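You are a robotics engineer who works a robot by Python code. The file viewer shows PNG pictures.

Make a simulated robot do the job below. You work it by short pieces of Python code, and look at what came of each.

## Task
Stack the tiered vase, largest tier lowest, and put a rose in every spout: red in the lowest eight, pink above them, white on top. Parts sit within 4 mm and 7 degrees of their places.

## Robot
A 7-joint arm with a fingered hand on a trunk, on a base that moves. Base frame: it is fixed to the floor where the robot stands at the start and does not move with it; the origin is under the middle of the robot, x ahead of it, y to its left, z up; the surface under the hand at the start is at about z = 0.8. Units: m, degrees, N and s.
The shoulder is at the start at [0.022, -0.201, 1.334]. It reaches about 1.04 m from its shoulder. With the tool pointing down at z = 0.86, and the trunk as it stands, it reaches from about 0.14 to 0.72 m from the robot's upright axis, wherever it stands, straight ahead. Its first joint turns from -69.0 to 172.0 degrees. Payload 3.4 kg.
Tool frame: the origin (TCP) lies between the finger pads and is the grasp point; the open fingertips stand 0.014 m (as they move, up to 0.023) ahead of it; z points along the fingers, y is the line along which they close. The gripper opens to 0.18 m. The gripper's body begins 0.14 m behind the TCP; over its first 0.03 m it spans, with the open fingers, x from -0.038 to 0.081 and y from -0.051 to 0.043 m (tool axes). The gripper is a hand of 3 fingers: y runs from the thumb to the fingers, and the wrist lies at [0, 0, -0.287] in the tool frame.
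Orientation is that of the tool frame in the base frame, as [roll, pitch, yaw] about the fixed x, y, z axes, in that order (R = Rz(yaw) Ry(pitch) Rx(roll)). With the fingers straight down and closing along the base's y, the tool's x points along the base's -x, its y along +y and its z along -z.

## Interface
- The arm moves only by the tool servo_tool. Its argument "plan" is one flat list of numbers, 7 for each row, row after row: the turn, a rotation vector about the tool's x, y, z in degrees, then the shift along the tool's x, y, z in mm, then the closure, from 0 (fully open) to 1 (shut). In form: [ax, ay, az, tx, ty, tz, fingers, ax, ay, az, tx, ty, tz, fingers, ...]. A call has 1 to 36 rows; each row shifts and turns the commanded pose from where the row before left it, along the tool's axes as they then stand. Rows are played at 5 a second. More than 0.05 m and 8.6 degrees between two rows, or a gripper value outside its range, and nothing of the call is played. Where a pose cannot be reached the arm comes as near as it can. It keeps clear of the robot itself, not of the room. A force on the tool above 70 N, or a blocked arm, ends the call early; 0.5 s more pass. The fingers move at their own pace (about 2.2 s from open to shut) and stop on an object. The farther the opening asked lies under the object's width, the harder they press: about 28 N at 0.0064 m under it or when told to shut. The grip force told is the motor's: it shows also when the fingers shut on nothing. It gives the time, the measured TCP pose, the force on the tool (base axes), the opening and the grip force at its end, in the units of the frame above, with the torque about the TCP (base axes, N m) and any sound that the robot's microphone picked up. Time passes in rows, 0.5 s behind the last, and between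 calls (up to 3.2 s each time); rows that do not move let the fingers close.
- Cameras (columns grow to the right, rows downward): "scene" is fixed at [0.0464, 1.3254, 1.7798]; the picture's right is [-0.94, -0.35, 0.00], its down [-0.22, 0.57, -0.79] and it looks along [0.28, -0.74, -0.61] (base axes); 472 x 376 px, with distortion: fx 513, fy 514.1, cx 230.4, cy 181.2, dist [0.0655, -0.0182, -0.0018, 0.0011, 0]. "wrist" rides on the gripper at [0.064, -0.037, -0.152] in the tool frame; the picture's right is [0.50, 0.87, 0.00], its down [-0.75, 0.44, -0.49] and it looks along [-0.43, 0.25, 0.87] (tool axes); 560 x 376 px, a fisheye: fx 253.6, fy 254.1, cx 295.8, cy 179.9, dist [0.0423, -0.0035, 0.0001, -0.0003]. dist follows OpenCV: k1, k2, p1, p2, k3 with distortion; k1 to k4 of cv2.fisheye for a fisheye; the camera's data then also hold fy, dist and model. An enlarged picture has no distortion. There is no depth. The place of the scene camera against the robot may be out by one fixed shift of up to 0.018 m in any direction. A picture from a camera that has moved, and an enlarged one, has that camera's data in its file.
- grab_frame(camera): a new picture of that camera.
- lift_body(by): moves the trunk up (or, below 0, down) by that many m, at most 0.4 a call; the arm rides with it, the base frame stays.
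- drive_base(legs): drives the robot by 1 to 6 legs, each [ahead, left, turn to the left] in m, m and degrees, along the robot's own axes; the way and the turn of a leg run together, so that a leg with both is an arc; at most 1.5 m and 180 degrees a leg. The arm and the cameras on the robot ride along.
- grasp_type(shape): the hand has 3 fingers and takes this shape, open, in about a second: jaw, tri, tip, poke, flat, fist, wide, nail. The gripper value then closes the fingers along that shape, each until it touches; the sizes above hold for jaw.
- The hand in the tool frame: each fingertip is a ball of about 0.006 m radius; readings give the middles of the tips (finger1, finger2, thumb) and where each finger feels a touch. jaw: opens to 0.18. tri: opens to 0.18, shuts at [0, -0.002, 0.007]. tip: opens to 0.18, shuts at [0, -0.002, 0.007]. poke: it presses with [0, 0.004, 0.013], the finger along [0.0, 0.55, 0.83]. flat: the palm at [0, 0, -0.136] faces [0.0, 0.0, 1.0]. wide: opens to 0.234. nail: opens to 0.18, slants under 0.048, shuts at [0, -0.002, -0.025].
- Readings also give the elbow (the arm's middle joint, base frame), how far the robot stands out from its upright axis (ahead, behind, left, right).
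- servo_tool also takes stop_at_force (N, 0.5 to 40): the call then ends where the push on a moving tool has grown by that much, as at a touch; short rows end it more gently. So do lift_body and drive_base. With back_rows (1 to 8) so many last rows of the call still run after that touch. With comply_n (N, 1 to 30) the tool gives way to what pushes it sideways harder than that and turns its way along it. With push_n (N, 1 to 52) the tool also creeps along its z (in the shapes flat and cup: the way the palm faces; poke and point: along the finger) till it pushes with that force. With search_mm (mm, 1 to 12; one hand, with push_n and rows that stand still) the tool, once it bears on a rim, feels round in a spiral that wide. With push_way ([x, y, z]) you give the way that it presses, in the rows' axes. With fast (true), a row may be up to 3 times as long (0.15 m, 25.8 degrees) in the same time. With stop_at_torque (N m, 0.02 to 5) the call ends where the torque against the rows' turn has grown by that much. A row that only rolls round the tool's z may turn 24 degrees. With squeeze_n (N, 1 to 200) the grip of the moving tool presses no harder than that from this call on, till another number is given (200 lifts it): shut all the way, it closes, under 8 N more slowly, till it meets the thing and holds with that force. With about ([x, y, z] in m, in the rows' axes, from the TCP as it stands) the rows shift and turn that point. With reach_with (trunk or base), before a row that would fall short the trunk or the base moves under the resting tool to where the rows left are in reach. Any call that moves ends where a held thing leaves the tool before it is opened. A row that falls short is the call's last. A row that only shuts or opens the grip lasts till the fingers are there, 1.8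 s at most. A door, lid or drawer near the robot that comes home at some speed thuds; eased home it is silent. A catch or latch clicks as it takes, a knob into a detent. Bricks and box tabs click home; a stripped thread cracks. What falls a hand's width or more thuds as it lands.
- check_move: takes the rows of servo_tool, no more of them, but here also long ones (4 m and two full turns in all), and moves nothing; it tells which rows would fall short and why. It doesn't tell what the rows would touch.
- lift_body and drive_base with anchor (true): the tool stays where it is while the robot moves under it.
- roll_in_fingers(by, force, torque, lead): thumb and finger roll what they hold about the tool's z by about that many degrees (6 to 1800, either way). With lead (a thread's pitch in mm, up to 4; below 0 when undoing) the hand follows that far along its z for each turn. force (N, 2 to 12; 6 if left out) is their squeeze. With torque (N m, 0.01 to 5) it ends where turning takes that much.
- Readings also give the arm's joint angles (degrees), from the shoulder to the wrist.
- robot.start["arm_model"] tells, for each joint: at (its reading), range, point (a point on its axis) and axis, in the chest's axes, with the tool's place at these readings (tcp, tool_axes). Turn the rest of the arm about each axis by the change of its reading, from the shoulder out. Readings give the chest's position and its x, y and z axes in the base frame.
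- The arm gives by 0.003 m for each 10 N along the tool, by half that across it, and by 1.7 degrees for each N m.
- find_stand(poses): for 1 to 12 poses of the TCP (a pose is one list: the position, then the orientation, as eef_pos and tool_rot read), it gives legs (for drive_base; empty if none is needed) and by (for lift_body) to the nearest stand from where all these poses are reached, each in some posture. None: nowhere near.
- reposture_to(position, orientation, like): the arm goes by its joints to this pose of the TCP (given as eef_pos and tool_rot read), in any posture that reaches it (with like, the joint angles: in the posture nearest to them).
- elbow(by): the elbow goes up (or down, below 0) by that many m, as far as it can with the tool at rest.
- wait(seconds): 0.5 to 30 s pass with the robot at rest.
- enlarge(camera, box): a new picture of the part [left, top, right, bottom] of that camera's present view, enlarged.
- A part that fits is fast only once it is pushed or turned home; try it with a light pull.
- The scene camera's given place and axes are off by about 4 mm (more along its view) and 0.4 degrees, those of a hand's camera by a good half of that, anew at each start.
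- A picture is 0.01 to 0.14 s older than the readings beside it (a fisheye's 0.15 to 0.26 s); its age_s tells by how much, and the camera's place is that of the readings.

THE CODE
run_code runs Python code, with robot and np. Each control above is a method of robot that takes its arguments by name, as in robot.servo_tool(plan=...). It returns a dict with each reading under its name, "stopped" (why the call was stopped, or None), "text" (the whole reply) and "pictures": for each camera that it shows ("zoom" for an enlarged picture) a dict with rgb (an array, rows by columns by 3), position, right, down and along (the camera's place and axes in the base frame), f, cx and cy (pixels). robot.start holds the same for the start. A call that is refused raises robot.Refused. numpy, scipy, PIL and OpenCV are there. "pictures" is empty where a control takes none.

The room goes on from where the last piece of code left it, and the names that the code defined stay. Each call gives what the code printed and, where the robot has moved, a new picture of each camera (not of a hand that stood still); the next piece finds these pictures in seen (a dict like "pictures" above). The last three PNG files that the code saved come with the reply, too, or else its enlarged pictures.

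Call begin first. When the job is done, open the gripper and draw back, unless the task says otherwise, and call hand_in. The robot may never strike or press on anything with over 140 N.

Request:
begin()

```text
The code runs in /workdir/runs/start0.
clock: 0.0
eef_pos: [0.604, 0.0038, 1.0821]
tool_rot: [179.9, -0.1, 180.0]
contact_force: [0.1, 1.2, 0.2]
moment: [-0.01, 0.01, -0.01]
gripper_width: 0.1802
gripper_force: 0.0
shape: jaw
fingertips: [[0.0827, 0.0485, 0.0074], [-0.0826, 0.048, 0.0067], [-0.0001, -0.097, 0.0077]]
joint angles: [71.9, 12.7, -59.1, 90.2, 69.9, -115.4, -22.1]
elbow: [0.388, -0.259, 1.2288]
trunk travel left (down, up): [-0.44, 0.102]
robot x, y, heading: [0.0014, -0.0, 0.1]
stands out: [0.697, 0.256, 0.239, 0.34]
chest position: [0.0068, -0.003, 1.3327]
chest axes: [[1.0, 0.0, -0.0094], [0.0, 1.0, 0.0024], [0.0094, -0.0024, 1.0]]
at 0 s; pictures: scene, wrist
```

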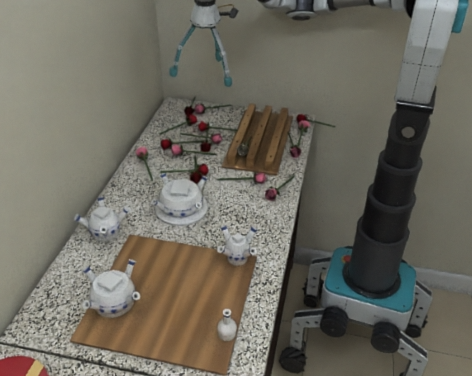

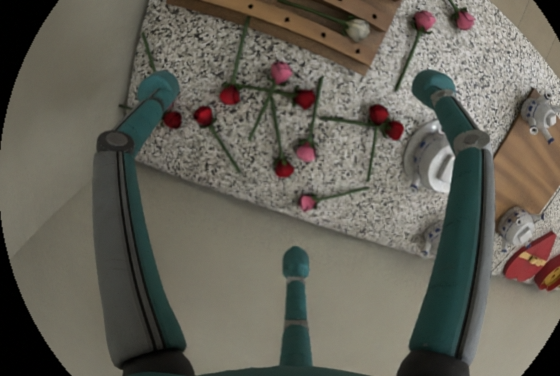

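```python
import numpy as np, cv2, pickle, time
from PIL import Image
print({k:(v if k!='pictures' else None) for k,v in robot.start.items()})
for k,v in robot.start['pictures'].items():
    print(k,{a:b for a,b in v.items() if a!='rgb'})
r1=robot.enlarge(camera='scene',box=[60,170,280,345])
r2=robot.enlarge(camera='scene',box=[125,85,345,230])
r3=robot.enlarge(camera='scene',box=[140,160,230,232])
print(r1['text'])
print({a:b for a,b in r1['pictures']['zoom'].items() if a!='rgb'}, r1['pictures']['zoom']['rgb'].shape)
```

```text
{'stopped': None, 'text': 'clock: 0.0\neef_pos: [0.604, 0.0038, 1.0821]\ntool_rot: [179.9, -0.1, 180.0]\ncontact_force: [0.1, 1.2, 0.2]\nmoment: [-0.01, 0.01, -0.01]\ngripper_width: 0.1802\ngripper_force: 0.0\nshape: jaw\nfingertips: [[0.0827, 0.0485, 0.0074], [-0.0826, 0.048, 0.0067], [-0.0001, -0.097, 0.0077]]\njoint angles: [71.9, 12.7, -59.1, 90.2, 69.9, -115.4, -22.1]\nelbow: [0.388, -0.259, 1.2288]\ntrunk travel left (down, up): [-0.44, 0.102]\nrobot x, y, heading: [0.0014, -0.0, 0.1]\nstands out: [0.697, 0.256, 0.239, 0.34]\nchest position: [0.0068, -0.003, 1.3327]\nchest axes: [[1.0, 0.0, -0.0094], [0.0, 1.0, 0.0024], [0.0094, -0.0024, 1.0]]', 'clock': 0.0, 'eef_pos': [0.604, 0.0038, 1.0821], 'tool_rot': [179.9, -0.1, 180.0], 'contact_force': [0.1, 1.2, 0.2], 'moment': [-0.01, 0.01, -0.01], 'gripper_width': 0.1802, 'gripper_force': 0.0, 'shape': 'jaw', 'fingertips': [[0.0827, 0.0485, 0.0074], [-0.0826, 0.048, 0.0067], [-0.0001, -0.097, 0.0077]], 'joint angles': [71.9, 12.7, -59.1, 90.2, 69.9, -115.4, -22.1], 'elbow': [0.388, -0.259, 1.2288], 'trunk travel left (down, up)': [-0.44, 0.102], 'robot x, y, heading': [0.0014, -0.0, 0.1], 'stands out': [0.697, 0.256, 0.239, 0.34], 'chest position': [0.0068, -0.003, 1.3327], 'chest axes': [[1.0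, 0.0, -0.0094], [0.0, 1.0, 0.0024], [0.0094, -0.0024, 1.0]], 'pictures': None, 'arm_model': {'at': [71.88, 12.7, -59.06, 90.19, 69.92, -115.43, -22.08], 'range': [[-66.0, 170.0], [-23.0, 147.0], [-147.0, 147.0], [2.0, 144.0], [-164.0, 164.0], [-115.0, 115.0], [-172.0, 172.0]], 'point': [[0.0154, -0.1229, 0.0009], [0.0154, -0.1978, 0.001], [0.1225, -0.2233, -0.0336], [0.3834, -0.2558, -0.1005], [0.4513, -0.1675, -0.0612], [0.5936, 0.0101, 0.0435], [0.5942, 0.0099, -0.0115]], 'axis': [[0.0, -1.0, 0.0024], [-0.3078, -0.0022, -0.9514], [0.9282, -0.2205, -0.2998], [0.1565, -0.4996, 0.852], [0.3346, 0.8385, 0.4301], [0.9265, -0.376, 0.0123], [0.0117, -0.0038, -0.9999]], 'slides': [False, False, False, False, False, False, False], 'tcp': [0.5969, 0.009, -0.2437], 'tool_axes': [[-0.9999, 0.0001, -0.0117], [0.0002, 1.0, -0.0038], [0.0117, -0.0038, -0.9999]]}}
scene {'position': array([0.0464, 1.3254, 1.7798]), 'right': array([-0.9353, -0.3538,  0.    ]), 'down': array([-0.2169,  0.5734, -0.79  ]), 'along': array([ 0.2796, -0.7389, -0.6131]), 'f': 513.0, 'cx': 230.4, 'cy': 181.2, 'fy': 514.1, 'dist': array([ 0.0655, -0.0182, -0.0018,  0.0011,  0.    ]), 'model': 'radial', 'age_s': 0.054}
wrist {'position': array([ 0.5421, -0.0333,  1.2334]), 'right': array([-0.4996,  0.8663,  0.0015]), 'down': array([0.7542, 0.4341, 0.4927]), 'along': array([ 0.4262,  0.2473, -0.8701]), 'f': 253.6, 'cx': 295.8, 'cy': 179.9, 'fy': 254.1, 'dist': array([ 0.0423, -0.0035,  0.0001, -0.0003]), 'model': 'fisheye', 'age_s': 0.188}
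2.16 times; it has an f, cx and cy of its own
{'position': array([0.0464, 1.3254, 1.7798]), 'right': array([-0.9353, -0.3538,  0.    ]), 'down': array([-0.2169,  0.5734, -0.79  ]), 'along': array([ 0.2796, -0.7389, -0.6131]), 'f': 1105.9, 'cx': 365.1, 'cy': 24.9, 'age_s': 0.054} (376, 472, 3)
at 0 s; pictures: 002_zoom.png, 003_zoom.png, 004_zoom.png
```

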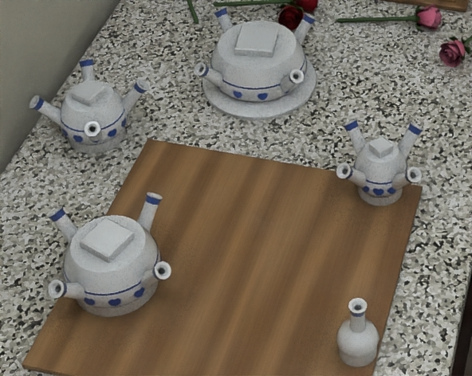

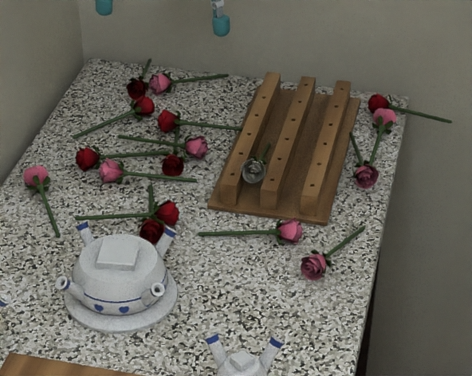

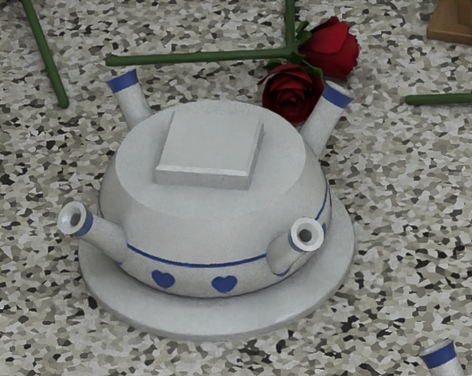

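```python
r1=robot.enlarge(camera='scene',box=[70,250,155,325])
r2=robot.enlarge(camera='scene',box=[65,185,145,250])
r3=robot.enlarge(camera='scene',box=[170,215,300,350])
```

```text
at 0 s; pictures: 005_zoom.png, 006_zoom.png, 007_zoom.png
```

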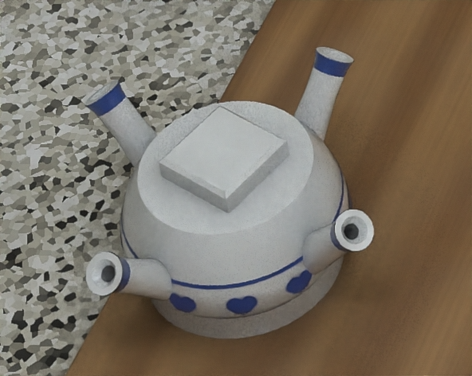

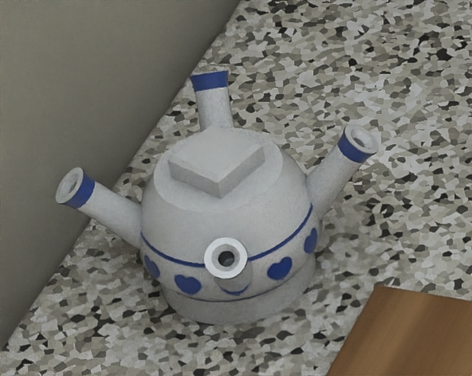

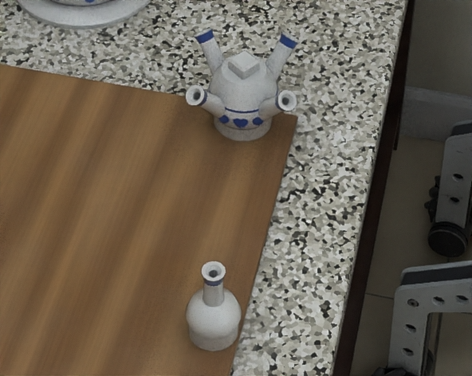

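```python
lib = r'''
import numpy as np, cv2, pickle, time, os
from PIL import Image, ImageDraw
from scipy.spatial.transform import Rotation as Rot, Slerp
from scipy.optimize import least_squares
np.set_printoptions(precision=4, suppress=True, linewidth=160)
def Rm(rpy): return Rot.from_euler('xyz',rpy,degrees=True).as_matrix()
def rpy(R): return Rot.from_matrix(R).as_euler('xyz',degrees=True)
def Rz(a): return Rot.from_euler('z',a,degrees=True).as_matrix()
def Ry(a): return Rot.from_euler('y',a,degrees=True).as_matrix()
def Rx(a): return Rot.from_euler('x',a,degrees=True).as_matrix()
def unit(v):
    v=np.array(v,float); return v/np.linalg.norm(v)
def camR(c): 
    M=np.stack([c['right'],c['down'],c['along']],1)
    u,s,vt=np.linalg.svd(M); return u@vt
def proj(c,P):
    P=np.atleast_2d(np.array(P,float)); X=(P-np.array(c['position']))@camR(c)
    fx=c['f']; fy=c.get('fy',fx); m=c.get('model',None)
    if m=='fisheye':
        r=np.hypot(X[:,0],X[:,1]); th=np.arctan2(r,X[:,2]); k=c['dist']
        td=th*(1+k[0]*th**2+k[1]*th**4+k[2]*th**6+k[3]*th**8)
        s=td/np.maximum(r,1e-12); x=X[:,0]*s; y=X[:,1]*s
    else:
        x=X[:,0]/X[:,2]; y=X[:,1]/X[:,2]
        if m=='radial':
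            k1,k2,p1,p2,k3=c['dist']; r2=x*x+y*y; g=1+k1*r2+k2*r2**2+k3*r2**3
            x,y=x*g+2*p1*x*y+p2*(r2+2*x*x), y*g+p1*(r2+2*y*y)+2*p2*x*y
    return np.stack([fx*x+c['cx'],fy*y+c['cy']],1)
def rays(c,uv):
    uv=np.atleast_2d(np.array(uv,float)); fx=c['f']; fy=c.get('fy',fx); m=c.get('model',None)
    x=(uv[:,0]-c['cx'])/fx; y=(uv[:,1]-c['cy'])/fy
    if m=='fisheye':
        td=np.hypot(x,y); th=td.copy(); k=c['dist']
        for i in range(12): th=td/(1+k[0]*th**2+k[1]*th**4+k[2]*th**6+k[3]*th**8)
        s=np.sin(th)/np.maximum(td,1e-12); d=np.stack([x*s,y*s,np.cos(th)],1)
    else:
        if m=='radial':
            k1,k2,p1,p2,k3=c['dist']; x0,y0=x.copy(),y.copy()
            for i in range(12):
                r2=x*x+y*y; g=1+k1*r2+k2*r2**2+k3*r2**3
                x,y=(x0-2*p1*x*y-p2*(r2+2*x*x))/g,(y0-p1*(r2+2*y*y)-2*p2*x*y)/g
        d=np.stack([x,y,np.ones_like(x)],1); d/=np.linalg.norm(d,axis=1)[:,None]
    return d@camR(c).T
def onz(c,uv,z):
    d=rays(c,uv); p=np.array(c['position']); t=(z-p[2])/d[:,2]; return p+d*t[:,None]
def tri(obs):
    A=np.zeros((3,3)); b=np.zeros(3); L=[]
    for c,uv in obs:
        d=rays(c,uv)[0]; M=np.eye(3)-np.outer(d,d); A+=M; b+=M@np.array(c['position']); L.append((M,np.array(c['position'])))
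    P=np.linalg.solve(A,b); return P,np.array([np.linalg.norm(M@(P-p))*1000 for M,p in L])
def save(img,name):
    Image.fromarray(np.ascontiguousarray(img)).save(name)
'''
open('lib.py','w').write(lib); exec(lib)
sc=robot.start['pictures']['scene']; wr=robot.start['pictures']['wrist']
for n,uv,z in [('T1',(181,187),0.87),('T2',(111,280),0.88),('T3',(102,210),0.87),('T4',(237,234),0.88),('top',(227,335),0.81),('board',(131,235),0.81),('board',(257,254),0.81),('board',(228,372),0.81),('board',(72,340),0.81),('tab',(165,97),0.8),('tab',(315,113),0.8),('tab',(265,375),0.8),('tab',(3,335),0.8),('rack',(222,165),0.81),('rack',(277,173),0.81),('rack',(292,115),0.81),('white',(243,150),0.85)]:
    print(n,onz(sc,uv,z))
print(tri([(sc,(260,178)),(wr,(424,20))]))
print(tri([(sc,(142,153)),(wr,(307,202))]))
print(tri([(sc,(177,149)),(wr,(306,152))]))
print(tri([(sc,(243,150)),(wr,(358,29))]))
```

```text
T1 [[0.5834 0.3039 0.87  ]]
T2 [[0.5818 0.6813 0.88  ]]
T3 [[0.7396 0.4692 0.87  ]]
T4 [[0.3643 0.4381 0.88  ]]
top [[0.2992 0.6788 0.81  ]]
board [[0.6567 0.4742 0.81  ]]
board [[0.3146 0.4209 0.81  ]]
board [[0.2652 0.7616 0.81  ]]
board [[0.6128 0.8092 0.81  ]]
tab [[ 0.9245 -0.2683  0.8   ]]
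tab [[ 0.3441 -0.3555  0.8   ]]
tab [[0.193  0.7347 0.8   ]]
tab [[0.7692 0.8451 0.8   ]]
rack [[0.5438 0.0869 0.81  ]]
rack [[0.3664 0.0655 0.81  ]]
rack [[ 0.4168 -0.2949  0.81  ]]
white [[0.4902 0.0383 0.85  ]]
(array([0.3953, 0.1182, 0.8227]), array([10.151, 10.151]))
(array([0.7939, 0.1339, 0.8169]), array([13.3185, 13.3185]))
(array([0.6972, 0.0743, 0.8218]), array([10.9379, 10.9379]))
(array([0.4808, 0.033 , 0.8504]), array([10.7138, 10.7138]))
at 0 s; pictures: none, as the robot has not moved
```

```python
lib2 = r'''
class S: pass
if 'st' not in globals():
    st=S(); st.r=robot.start; st.g=0.0; st.n=0; st.log=[]
def upd(r):
    if 'eef_pos' in r: st.r=r
    return r
def P(): return np.array(st.r['eef_pos'])
def RR(): return Rm(st.r['tool_rot'])
def brief(r=None):
    r=r or st.r
    print('t',r['clock'],'pos',r['eef_pos'],'rot',r['tool_rot'],'F',r['contact_force'],'w',r['gripper_width'],'gf',r['gripper_force'],'q',r['joint angles'],'stop',r['stopped'])
def rows_between(p0,R0,p1,R1,g,ds=0.03,da=6.0,nmin=1):
    ang=np.degrees(np.linalg.norm(Rot.from_matrix(R0.T@R1).as_rotvec())); d=np.linalg.norm(p1-p0)
    n=int(max(nmin,np.ceil(d/ds-1e-9),np.ceil(ang/da-1e-9)))
    rv=Rot.from_matrix(R0.T@R1).as_rotvec()/n; out=[]; R=R0.copy()
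    for i in range(n):
        t=R.T@(p1-p0)/n*1000
        out.append(list(np.degrees(rv))+list(t)+[g]); R=R@Rot.from_rotvec(rv).as_matrix()
    return out
def flat(rows): return [float(round(x,4)) for r in rows for x in r]
def servo(rows,**k):
    r=robot.servo_tool(plan=flat(rows),**k); upd(r); st.g=rows[-1][6]; return r
def path_rows(wps,g=None,ds=0.03,da=6.0):
    g=st.g if g is None else g
    p,R=P(),RR(); rows=[]
    for p1,R1 in wps:
        p1=np.array(p1,float); rows+=rows_between(p,R,p1,R1,g,ds,da); p,R=p1,R1
    return rows
def err(p,R):
    return (np.array(p)-P())*1000, np.degrees(Rot.from_matrix(R@RR().T).as_rotvec())
def goto(p,R=None,g=None,ds=0.03,da=6.0,quiet=False,**k):
    R=RR() if R is None else R
    rows=path_rows([(p,R)],g,ds,da)
    for i in range(0,len(rows),36):
        r=servo(rows[i:i+36],**k)
        if r['stopped']: break
    if not quiet:
        brief(); e=err(p,R); print('   err mm',e[0].round(1),'deg',e[1].round(2))
    return r
def check(p,R=None):
    R=RR() if R is None else R
    rows=path_rows([(p,R)],None,0.1,20)
    return robot.check_move(plan=flat(rows))['text']
def grab(cam='wrist'):
    r=robot.grab_frame(camera=cam); c=r['pictures'][cam]; c['tcp']=P(); c['R']=RR(); return c
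def zoom(cam,box):
    r=robot.enlarge(camera=cam,box=[float(b) for b in box]); c=r['pictures']['zoom']; c['tcp']=P(); c['R']=RR(); c['cam']=cam; return c
def Rdown(yaw=0): return Rz(yaw)@np.diag([-1.,1,-1])
'''
open('lib2.py','w').write(lib2); exec(lib2)
print(onz(sc,[(300,258),(335,255),(420,275),(470,285)],0.0))
print(onz(sc,[(292,362),(410,375),(312,300),(415,330)],0.03))
z1=zoom('wrist',[100,40,260,150]); z2=zoom('wrist',[380,50,520,170]); z3=zoom('wrist',[210,40,420,220])
for z in (z1,z2,z3): print({a:b for a,b in z.items() if a!='rgb'}, z['rgb'].shape)
```

```text
[[ 0.3402 -0.3823 -0.    ]
 [ 0.1901 -0.4606  0.    ]
 [-0.1927 -0.4746  0.    ]
 [-0.4007 -0.4931  0.    ]]
[[ 0.2284  0.1824  0.03  ]
 [-0.1918  0.0758  0.03  ]
 [ 0.226  -0.1338  0.03  ]
 [-0.1927 -0.1351  0.03  ]]
{'position': array([ 0.5421, -0.0333,  1.2334]), 'right': array([-0.4996,  0.8663,  0.0015]), 'down': array([0.7542, 0.4341, 0.4927]), 'along': array([ 0.4262,  0.2473, -0.8701]), 'f': 607.5, 'cx': 646.5, 'cy': 546.5, 'age_s': 0.188, 'tcp': array([0.604 , 0.0038, 1.0821]), 'R': array([[-1.    ,  0.    , -0.0017],
       [ 0.    ,  1.    ,  0.0017],
       [ 0.0017,  0.0017, -1.    ]]), 'cam': 'wrist'} (560, 560, 3)
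{'position': array([ 0.5421, -0.0333,  1.2334]), 'right': array([-0.4996,  0.8663,  0.0015]), 'down': array([0.7542, 0.4341, 0.4927]), 'along': array([ 0.4262,  0.2473, -0.8701]), 'f': 583.6, 'cx': -200.5, 'cy': 511.5, 'age_s': 0.188, 'tcp': array([0.604 , 0.0038, 1.0821]), 'R': array([[-1.    ,  0.    , -0.0017],
       [ 0.    ,  1.    ,  0.0017],
       [ 0.0017,  0.0017, -1.    ]]), 'cam': 'wrist'} (560, 560, 3)
{'position': array([ 0.5421, -0.0333,  1.2334]), 'right': array([-0.4996,  0.8663,  0.0015]), 'down': array([0.7542, 0.4341, 0.4927]), 'along': array([ 0.4262,  0.2473, -0.8701]), 'f': 576.8, 'cx': 222.5, 'cy': 420.1, 'age_s': 0.188, 'tcp': array([0.604 , 0.0038, 1.0821]), 'R': array([[-1.    ,  0.    , -0.0017],
       [ 0.    ,  1.    ,  0.0017],
       [ 0.0017,  0.0017, -1.    ]]), 'cam': 'wrist'} (560, 560, 3)
at 0 s; pictures: 008_zoom.png, 009_zoom.png, 010_zoom.png
```

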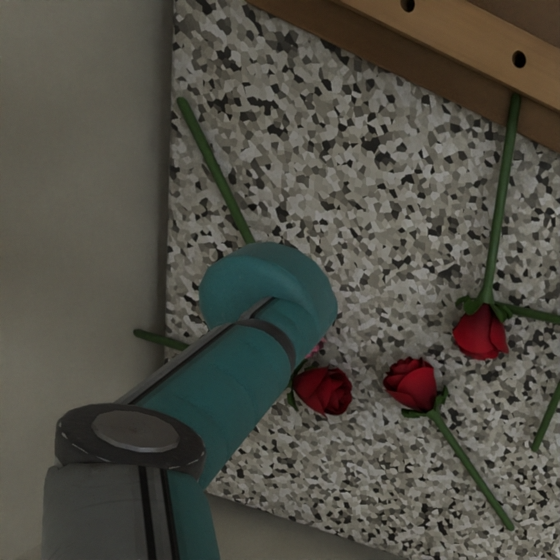

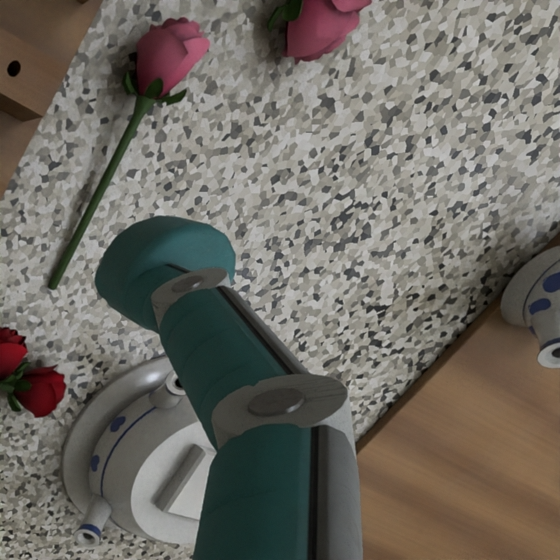

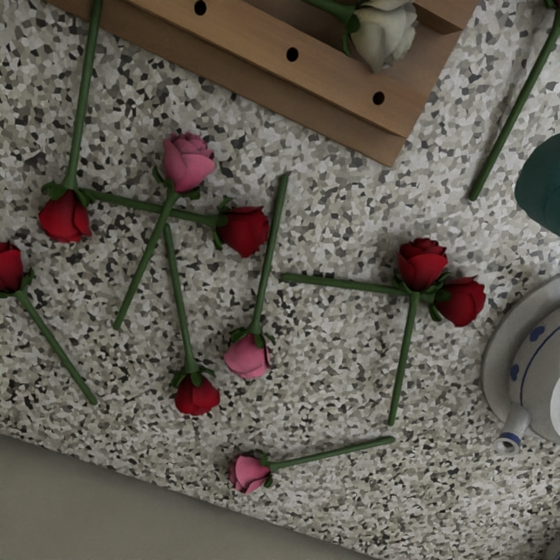

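```python
print(check([0.50,0.2,1.08],Rdown(0)))
r=goto([0.50,0.2,1.08],Rdown(0))
print(r['text'])
```

```text
every row is in reach
fingertips at the last pose, as now bent (base frame): [[0.416, 0.249, 1.073], [0.582, 0.249, 1.074], [0.499, 0.105, 1.074]]
t 2.9 pos [0.4993, 0.1994, 1.0792] rot [179.9, -0.1, 180.0] F [-0.6, 0.0, 0.3] w 0.1802 gf 0.0 q [85.5, -2.8, -80.2, 89.0, 84.9, -99.9, 0.9] stop None
   err mm [0.7 0.6 0.8] deg [-0.1 -0.1  0. ]
clock: 2.9
eef_pos: [0.4993, 0.1994, 1.0792]
tool_rot: [179.9, -0.1, 180.0]
contact_force: [-0.6, 0.0, 0.3]
moment: [0.02, -0.01, 0.02]
gripper_width: 0.1802
gripper_force: 0.0
shape: jaw
fingertips: [[0.0827, 0.0485, 0.0074], [-0.0826, 0.048, 0.0067], [-0.0001, -0.097, 0.0077]]
joint angles: [85.5, -2.8, -80.2, 89.0, 84.9, -99.9, 0.9]
elbow: [0.4038, -0.1505, 1.3104]
joints allow a turn about the tool's z of: [170.0, -170.0]
trunk travel left (down, up): [-0.44, 0.102]
robot x, y, heading: [0.0014, -0.0001, 0.1]
stands out: [0.592, 0.256, 0.257, 0.264]
chest position: [0.0059, -0.0018, 1.3362]
chest axes: [[1.0, 0.0, -0.0089], [0.0, 1.0, 0.0011], [0.0089, -0.0011, 1.0]]
at 3 s; pictures: scene, wrist
```

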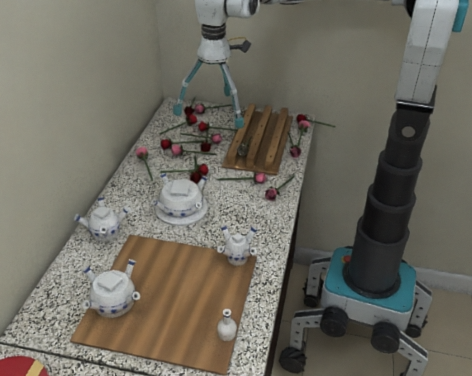

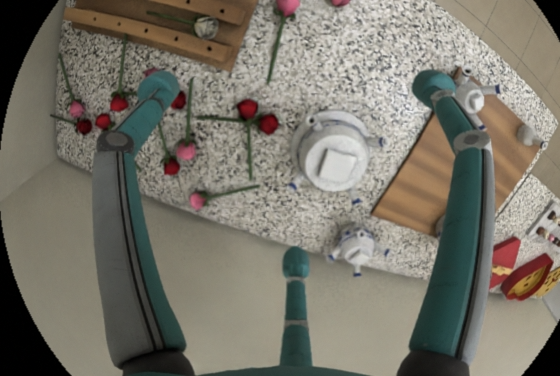

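```python
V={}
V['a0']=zoom('wrist',[190,30,410,250])
V['a0T1']=zoom('wrist',[282,100,382,200])
z1=zoom('scene',[160,0,280,135])
r=servo([[0,0,0,0,0,0,1.0]]*3); print(r['text'])
z2=zoom('scene',[160,0,280,135])
z3=zoom('wrist',[220,100,380,260])
save(np.hstack([z1['rgb'],z2['rgb']]),'h1.png'); save(z3['rgb'],'h2.png'); save(V['a0T1']['rgb'],'h3.png')
```

```text
clock: 8.9
eef_pos: [0.4994, 0.1995, 1.0793]
tool_rot: [179.9, -0.1, 180.0]
contact_force: [0.5, 0.8, 0.1]
mean force: [-0.02, 0.03, 0.02]
moment: [-0.02, 0.02, -0.02]
gripper_width: 0.0
gripper_force: 0.0
shape: jaw
fingertips: [[0.0083, 0.0051, 0.0078], [-0.007, 0.005, 0.0074], [-0.0003, -0.0037, 0.008]]
joint angles: [85.6, -2.8, -80.2, 89.0, 84.9, -99.9, 0.9]
elbow: [0.4038, -0.1505, 1.3104]
joints allow a turn about the tool's z of: [170.0, -170.0]
trunk travel left (down, up): [-0.44, 0.102]
robot x, y, heading: [0.0014, -0.0, 0.1]
stands out: [0.558, 0.256, 0.243, 0.264]
chest position: [0.0059, -0.0017, 1.3362]
chest axes: [[1.0, 0.0, -0.0089], [0.0, 1.0, 0.001], [0.0089, -0.001, 1.0]]
at 9 s; pictures: scene, wrist, h1.png, h2.png, h3.png
```

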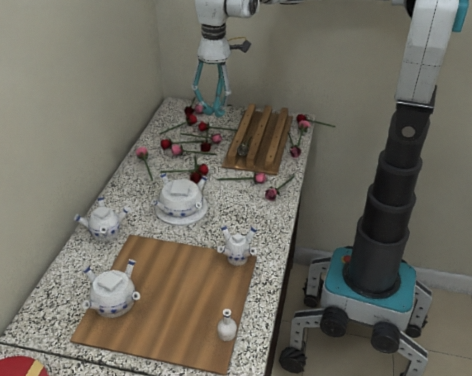

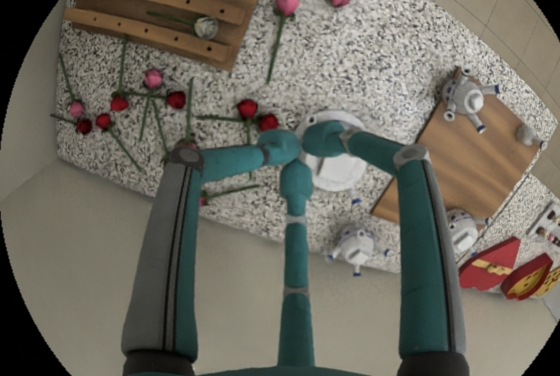

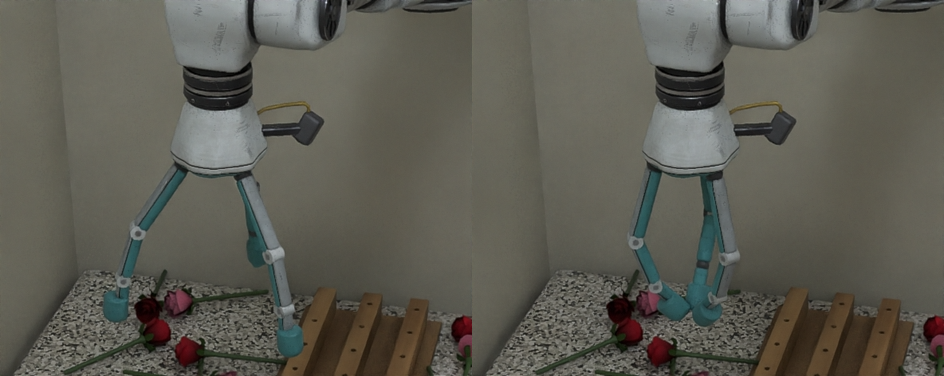

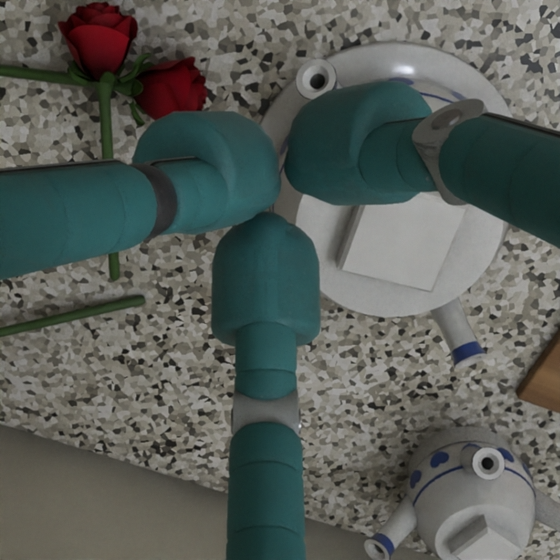

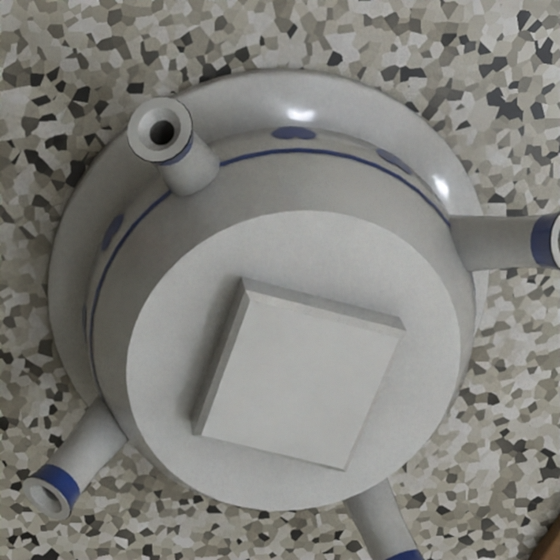

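```python
ims=[];ims2=[]
def rd(): return (st.r['gripper_width'],st.r['fingertips'])
for shp in ['jaw','tip','nail']:
    if shp!='jaw': r=upd(robot.grasp_type(shape=shp)); print(shp,rd(), r['eef_pos'])
    for g in [0.4,0.6,0.75,0.85,0.93,1.0]:
        servo([[0,0,0,0,0,0,g]]*2); print(shp,g,rd(),st.r['eef_pos'])
        if g in (0.85,1.0):
            ims.append(zoom('scene',[172,55,252,125])['rgb'][:,60:420]); ims2.append(cv2.resize(zoom('wrist',[220,90,380,250])['rgb'],(400,400)))
save(np.vstack([np.hstack(ims[0::2]),np.hstack(ims[1::2])]),'h1.png')
save(np.vstack([np.hstack(ims2[0::2]),np.hstack(ims2[1::2])]),'h2.png')
```

```text
jaw 0.4 (0.1093, [[0.0526, 0.0305, 0.0078], [-0.0529, 0.03, 0.0079], [-0.0009, -0.0597, 0.0074]]) [0.4993, 0.1995, 1.0793]
jaw 0.6 (0.0707, [[0.0357, 0.0209, 0.008], [-0.0355, 0.0206, 0.0085], [0.0003, -0.0413, 0.0073]]) [0.4993, 0.1995, 1.0793]
jaw 0.75 (0.044, [[0.0251, 0.0157, 0.0081], [-0.025, 0.0152, 0.0071], [-0.0002, -0.0288, 0.007]]) [0.4994, 0.1995, 1.0793]
jaw 0.85 (0.026, [[0.0168, 0.0102, 0.0082], [-0.0173, 0.0102, 0.0079], [-0.0004, -0.0204, 0.0065]]) [0.4994, 0.1995, 1.0793]
jaw 0.93 (0.0124, [[0.0111, 0.0071, 0.007], [-0.0115, 0.0069, 0.0062], [-0.0006, -0.0125, 0.007]]) [0.4993, 0.1995, 1.0793]
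jaw 1.0 (0.0001, [[0.0026, 0.0032, 0.0075], [-0.003, 0.0036, 0.0062], [0.0002, -0.0024, 0.0057]]) [0.4994, 0.1995, 1.0793]
tip (0.179, [[0.08, 0.0463, 0.0087], [-0.0803, 0.0451, 0.0085], [0.0003, -0.0943, 0.0082]]) [0.4993, 0.1995, 1.0793]
tip 0.4 (0.1073, [[0.0515, 0.0302, 0.0079], [-0.0512, 0.0305, 0.0074], [0.0009, -0.0606, 0.0063]]) [0.4993, 0.1995, 1.0793]
tip 0.6 (0.0707, [[0.0361, 0.0215, 0.0077], [-0.036, 0.0207, 0.0068], [0.0002, -0.0425, 0.0078]]) [0.4993, 0.1995, 1.0793]
tip 0.75 (0.0427, [[0.0244, 0.0144, 0.0078], [-0.0248, 0.0143, 0.0082], [0.0008, -0.0281, 0.0083]]) [0.4993, 0.1995, 1.0793]
tip 0.85 (0.0271, [[0.0162, 0.0084, 0.0069], [-0.0162, 0.01, 0.0066], [0.0002, -0.0203, 0.0069]]) [0.4993, 0.1995, 1.0793]
tip 0.93 (0.0124, [[0.0101, 0.0065, 0.0069], [-0.0104, 0.0064, 0.0063], [0.0004, -0.0124, 0.0076]]) [0.4994, 0.1995, 1.0793]
tip 1.0 (0.0, [[0.0034, 0.0041, 0.0068], [-0.004, 0.0043, 0.0064], [-0.0003, -0.0013, 0.0069]]) [0.4994, 0.1995, 1.0793]
nail (0.1799, [[0.0816, 0.0471, 0.0081], [-0.0819, 0.0472, 0.0078], [-0.0001, -0.0936, 0.0083]]) [0.4993, 0.1995, 1.0793]
nail 0.4 (0.1081, [[0.0523, 0.0302, 0.0086], [-0.052, 0.0301, 0.0079], [0.0, -0.0594, 0.0069]]) [0.4993, 0.1995, 1.0793]
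nail 0.6 (0.0722, [[0.0363, 0.0218, 0.0079], [-0.0364, 0.021, 0.0086], [0.0005, -0.0418, 0.0074]]) [0.4993, 0.1995, 1.0793]
nail 0.75 (0.045, [[0.0253, 0.0138, -0.0248], [-0.025, 0.0139, -0.0233], [-0.0003, -0.0293, -0.0249]]) [0.4993, 0.1995, 1.0793]
nail 0.85 (0.027, [[0.0169, 0.0096, -0.0256], [-0.0153, 0.0101, -0.0258], [-0.0002, -0.0207, -0.0257]]) [0.4993, 0.1995, 1.0793]
nail 0.93 (0.0127, [[0.0103, 0.0055, -0.0247], [-0.0104, 0.0061, -0.0252], [-0.0002, -0.0128, -0.025]]) [0.4993, 0.1995, 1.0793]
nail 1.0 (0.0002, [[0.0033, 0.0028, -0.0254], [-0.0035, 0.0031, -0.0259], [0.0005, -0.0037, -0.0276]]) [0.4993, 0.1995, 1.0793]
at 36 s; pictures: scene, wrist, h1.png, h2.png
```

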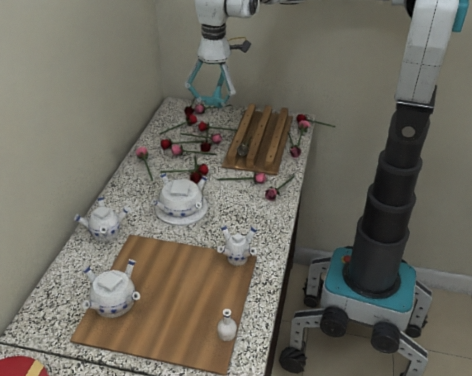

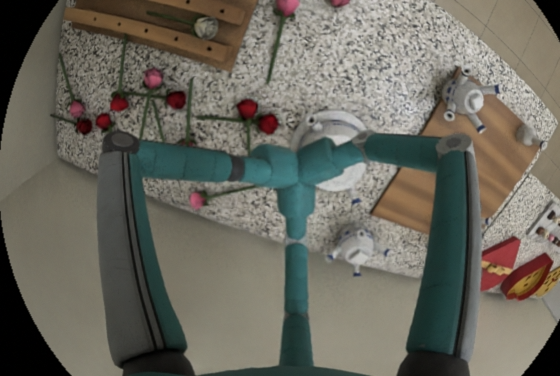

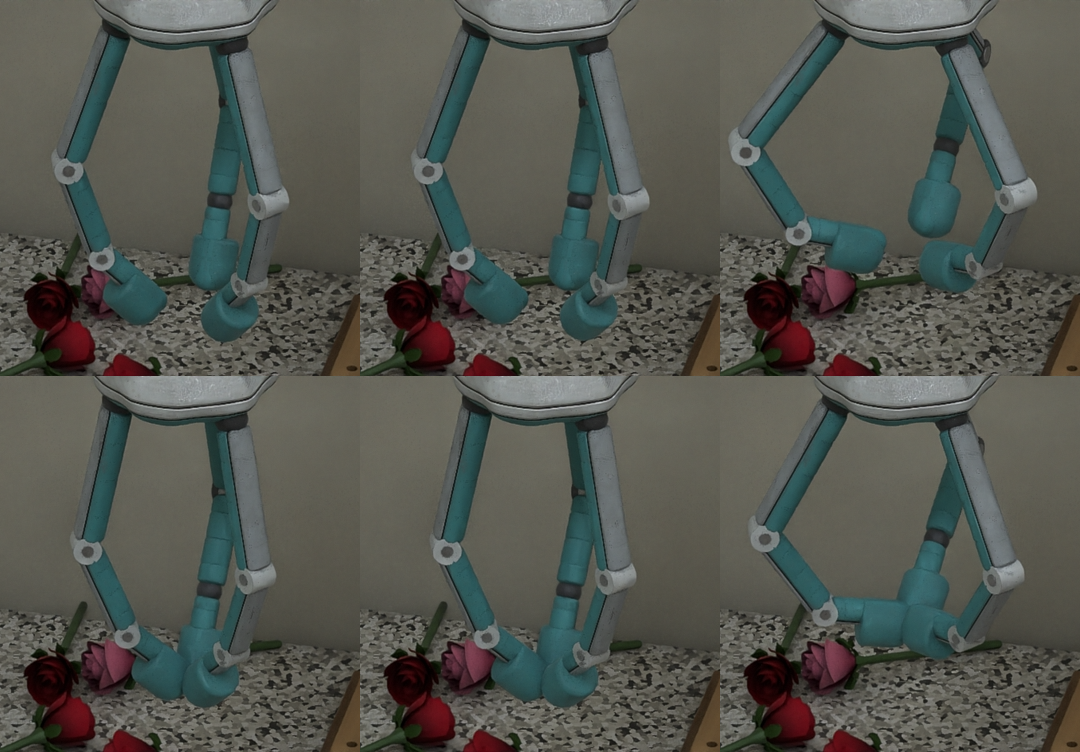

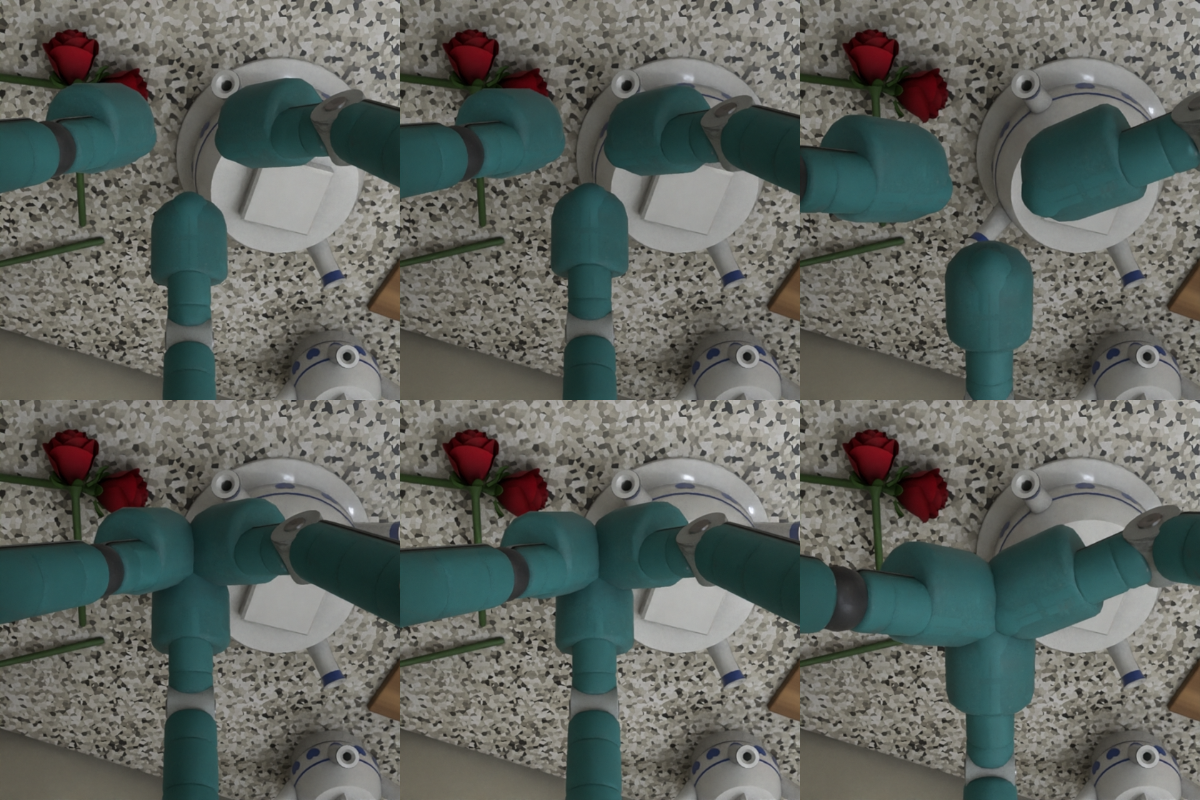

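```python
lib3=r'''
AM=robot.start['arm_model']
A_at=np.array(AM['at']); A_pt=np.array(AM['point']); A_ax=np.array([unit(a) for a in AM['axis']]); A_rng=np.array(AM['range'])
A_tcp=np.array(AM['tcp']); _u,_s,_v=np.linalg.svd(np.array(AM['tool_axes']).T); A_R=_u@_v
def chest(r=None):
    r=r or st.r; u,s,v=np.linalg.svd(np.array(r['chest axes']).T); return np.array(r['chest position']),u@v
def _rod(a,t):
    K=np.array([[0,-a[2],a[1]],[a[2],0,-a[0]],[-a[1],a[0],0]]); return np.eye(3)+np.sin(t)*K+(1-np.cos(t))*K@K
def fk(q,ch=None):
    cp,cR=ch if ch is not None else chest()
    R=cR.copy(); t=cp.copy(); pts=[]; axs=[]
    for i in range(7):
        pts.append(R@A_pt[i]+t); axs.append(R@A_ax[i])
        Ri=_rod(A_ax[i],np.radians(q[i]-A_at[i])); t=t+R@(A_pt[i]-Ri@A_pt[i]); R=R@Ri
    return R@A_tcp+t, R@A_R, np.array(pts), np.array(axs)
def Q(): return np.array(st.r['joint angles'])
def ik(p,R,q0,ch=None,it=60,margin=3):
    q=np.array(q0,float); lo=A_rng[:,0]+margin; hi=A_rng[:,1]-margin; q=np.clip(q,lo,hi); ch=ch if ch is not None else chest()
    for k in range(it):
        pp,RRr,pts,axs=fk(q,ch)
        e=np.r_[p-pp,0.3*Rot.from_matrix(R@RRr.T).as_rotvec()]
        if np.linalg.norm(e)<2e-4: return q,True
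        J=np.vstack([np.cross(axs,pp-pts).T,0.3*axs.T])
        free=np.ones(7,bool)
        for _ in range(3):
            Jf=J*free; dq=np.degrees(Jf.T@np.linalg.solve(Jf@Jf.T+1e-4*np.eye(6),e))
            bad=((q<=lo+1e-6)&(dq<0))|((q>=hi-1e-6)&(dq>0))
            if not bad.any(): break
            free&=~bad
        m=np.abs(dq).max()
        if m>20: dq*=20/m
        q=np.clip(q+dq,lo,hi)
    return q,False
'''
open('lib3.py','w').write(lib3); exec(lib3)
p,R,pts,axs=fk(Q()); print(p,rpy(R),pts,st.r['elbow'])
r=upd(robot.grasp_type(shape='jaw')); st.g=0.0; brief()
CAL=[]
def snap(tag):
    c=zoom('wrist',[166,15,426,275]); c['tag']=tag; CAL.append(c); V[tag]=c; return c
def box_for(c,Pts,pad=5):
    uv=proj(c,Pts); a=uv.min(0)-pad; b=uv.max(0)+pad; m=(a+b)/2; h=(b-a).max()/2
    return [max(0,m[0]-h),max(0,m[1]-h),min(560,m[0]+h),min(376,m[1]+h)]
def zoom_on(Pc,rad,cam='wrist',c=None):
    c=c or grab(cam); Pc=np.array(Pc,float); Rc=camR(c)
    Pts=[Pc+rad*s*Rc[:,k] for k in (0,1) for s in (-1,1)]
    b=box_for(c,Pts,0)
    if cam=='scene': b=[b[0],b[1],min(472,b[2]),b[3]]
    return zoom(cam,b)
snap('c0')
for p,R in [([0.52,0.25,1.0],Rdown(0)),([0.55,0.2,1.0],Rdown(45)),([0.58,0.15,1.0],Rdown(90)),([0.52,0.05,1.0],Rdown(-45)),([0.52,0.15,1.0],Rdown(-90))]:
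    print(check(p,R))
```

```text
[0.4963 0.2026 1.0817] [-179.9373    0.136  -179.9557] [[ 0.0213 -0.1246  1.3368]
 [ 0.0213 -0.1995  1.3369]
 [ 0.1362 -0.1939  1.3274]
 [ 0.4033 -0.1491  1.3108]
 [ 0.4334 -0.0361  1.3275]
 [ 0.4957  0.2029  1.3689]
 [ 0.4958  0.2029  1.3139]] [0.4038, -0.1505, 1.3104]
t 37.0 pos [0.4993, 0.1995, 1.0793] rot [179.9, -0.1, 180.0] F [0.6, -0.7, 0.8] w 0.1731 gf 0.1 q [85.6, -2.8, -80.2, 89.0, 84.9, -99.9, 0.9] stop None
every row is in reach
fingertips at the last pose, as now bent (base frame): [[0.438, 0.298, 0.994], [0.602, 0.298, 0.994], [0.52, 0.156, 0.995]]
every row is in reach
fingertips at the last pose, as now bent (base frame): [[0.459, 0.176, 0.994], [0.575, 0.292, 0.994], [0.618, 0.134, 0.995]]
every row is in reach
fingertips at the last pose, as now bent (base frame): [[0.533, 0.069, 0.995], [0.533, 0.233, 0.994], [0.675, 0.151, 0.995]]
every row is in reach
fingertips at the last pose, as now bent (base frame): [[0.496, 0.142, 0.995], [0.612, 0.026, 0.995], [0.453, -0.016, 0.995]]
every row is in reach
fingertips at the last pose, as now bent (base frame): [[0.568, 0.233, 0.995], [0.567, 0.069, 0.995], [0.426, 0.151, 0.994]]
at 37 s; pictures: scene, wrist, 055_zoom.png
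```

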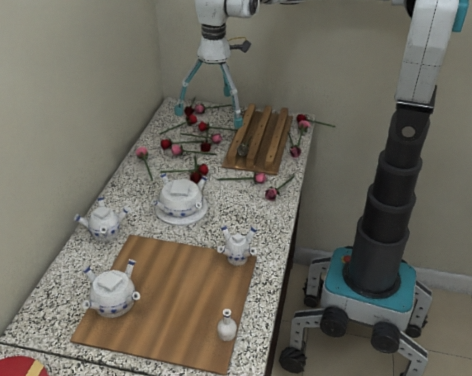

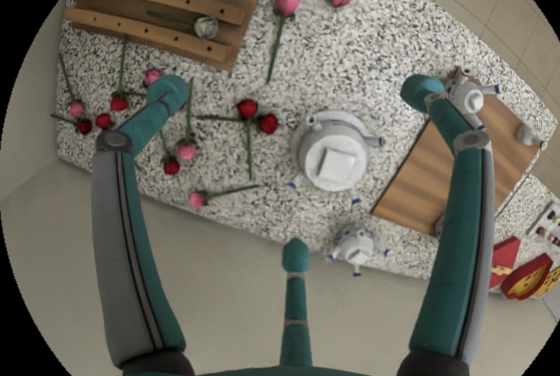

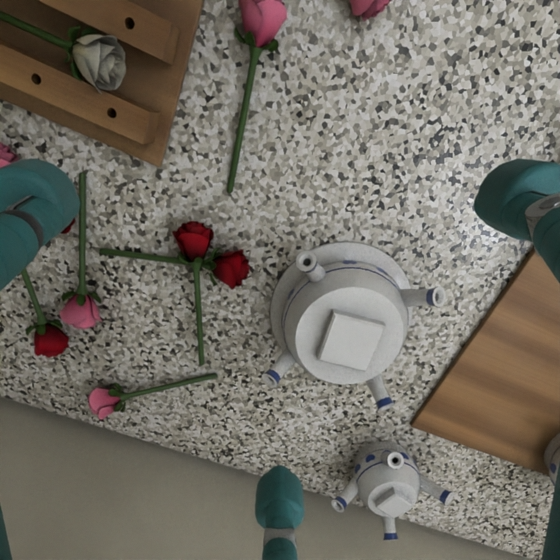

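```python
T1c=np.array([0.59,0.29,0.86])
for i,(p,R) in enumerate([([0.52,0.25,1.0],Rdown(0)),([0.55,0.2,1.0],Rdown(45)),([0.60,0.17,1.0],Rdown(90)),([0.52,0.05,1.0],Rdown(0)),([0.52,0.05,1.0],Rdown(-45)),([0.52,0.2,1.0],Rdown(-90)),([0.52,0.33,1.0],Rdown(-60))]):
    goto(p,R,g=0.0)
    if st.r['stopped']: break
    snap('c%d'%(i+1))
    c=grab(); uv=proj(c,T1c)[0]; print(uv)
    if 50<uv[0]<510 and 30<uv[1]<350: V['T1_%d'%(i+1)]=zoom_on(T1c,0.1,c=c)
save(np.vstack([np.hstack([cv2.resize(c['rgb'],(400,400)) for c in CAL[:4]]),np.hstack([cv2.resize(c['rgb'],(400,400)) for c in CAL[4:8]])]),'h1.png')
ks=[k for k in V if k.startswith('T1_')]; print(ks,[V[k]['rgb'].shape for k in ks])
save(np.hstack([V[k]['rgb'] for k in ks[:3]]),'h2.png')
save(np.hstack([V[k]['rgb'] for k in ks[3:]]),'h3.png')
```

```text
t 38.5 pos [0.5199, 0.2503, 1.0011] rot [-179.7, 0.1, -180.0] F [-0.8, 0.5, -0.2] w 0.1788 gf 0.0 q [81.4, -11.4, -86.6, 74.2, 79.8, -92.9, -4.8] stop None
   err mm [ 0.1 -0.3 -1.1] deg [0.3 0.1 0. ]
[296.908  170.8382]
t 40.6 pos [0.55, 0.2003, 1.0013] rot [179.8, 0.1, -135.0] F [0.0, 0.3, -0.2] w 0.1788 gf 0.0 q [83.6, -4.6, -88.1, 77.8, 82.7, -90.9, -52.7] stop None
   err mm [ 0.  -0.3 -1.3] deg [-0.21 -0.07 -0.  ]
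[285.3739 183.8797]
t 42.7 pos [0.5997, 0.1707, 0.9995] rot [179.8, 0.1, -90.0] F [1.6, 0.1, -0.5] w 0.1788 gf 0.1 q [84.4, -4.2, -88.7, 69.3, 83.8, -89.5, -106.5] stop None
   err mm [ 0.3 -0.7  0.5] deg [-0.1 -0.2 -0. ]
[257.6611 190.7062]
t 46.5 pos [0.5194, 0.0555, 0.9988] rot [-179.5, 0.3, -179.8] F [0.3, 0.6, -1.0] w 0.1788 gf 0.0 q [80.8, 18.8, -86.0, 105.3, 81.1, -93.5, -4.3] stop None
   err mm [ 0.6 -5.5  1.2] deg [ 0.5  0.3 -0.2]
[402.7385 229.01  ]
t 48.6 pos [0.5197, 0.0546, 1.0014] rot [-179.8, 0.0, 135.5] F [-0.3, 0.0, 0.6] w 0.1788 gf 0.1 q [78.1, 20.9, -82.5, 106.6, 79.9, -95.3, 38.9] stop None
   err mm [ 0.3 -4.6 -1.4] deg [ 0.14 -0.14 -0.5 ]
[473.415  126.2337]
t 52.0 pos [0.5232, 0.1903, 0.9991] rot [179.8, -0.6, 89.2] F [-0.3, -0.8, 0.0] w 0.1788 gf 0.0 q [77.9, -2.6, -82.9, 85.1, 76.6, -96.0, 86.8] stop None
   err mm [-3.2  9.7  0.9] deg [-0.6  0.2  0.8]
[387.8619  69.3714]
t 54.8 pos [0.5202, 0.3055, 1.0003] rot [-179.7, 0.2, 114.8] F [-0.5, -0.2, -0.4] w 0.1788 gf 0.1 q [83.3, -21.7, -88.6, 59.4, 82.2, -90.3, 56.1] stop None
   err mm [-0.2 24.5 -0.3] deg [ 0.32 -0.17  5.2 ]
[316.4252 161.6653]
['T1_1', 'T1_2', 'T1_3', 'T1_4', 'T1_5', 'T1_6', 'T1_7'] [(560, 560, 3), (560, 560, 3), (560, 560, 3), (560, 560, 3), (560, 560, 3), (560, 560, 3), (560, 560, 3)]
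at 55 s; hardest press of base, trunk or arm so far: 44 N; pictures: scene, wrist, h1.png, h2.png
```

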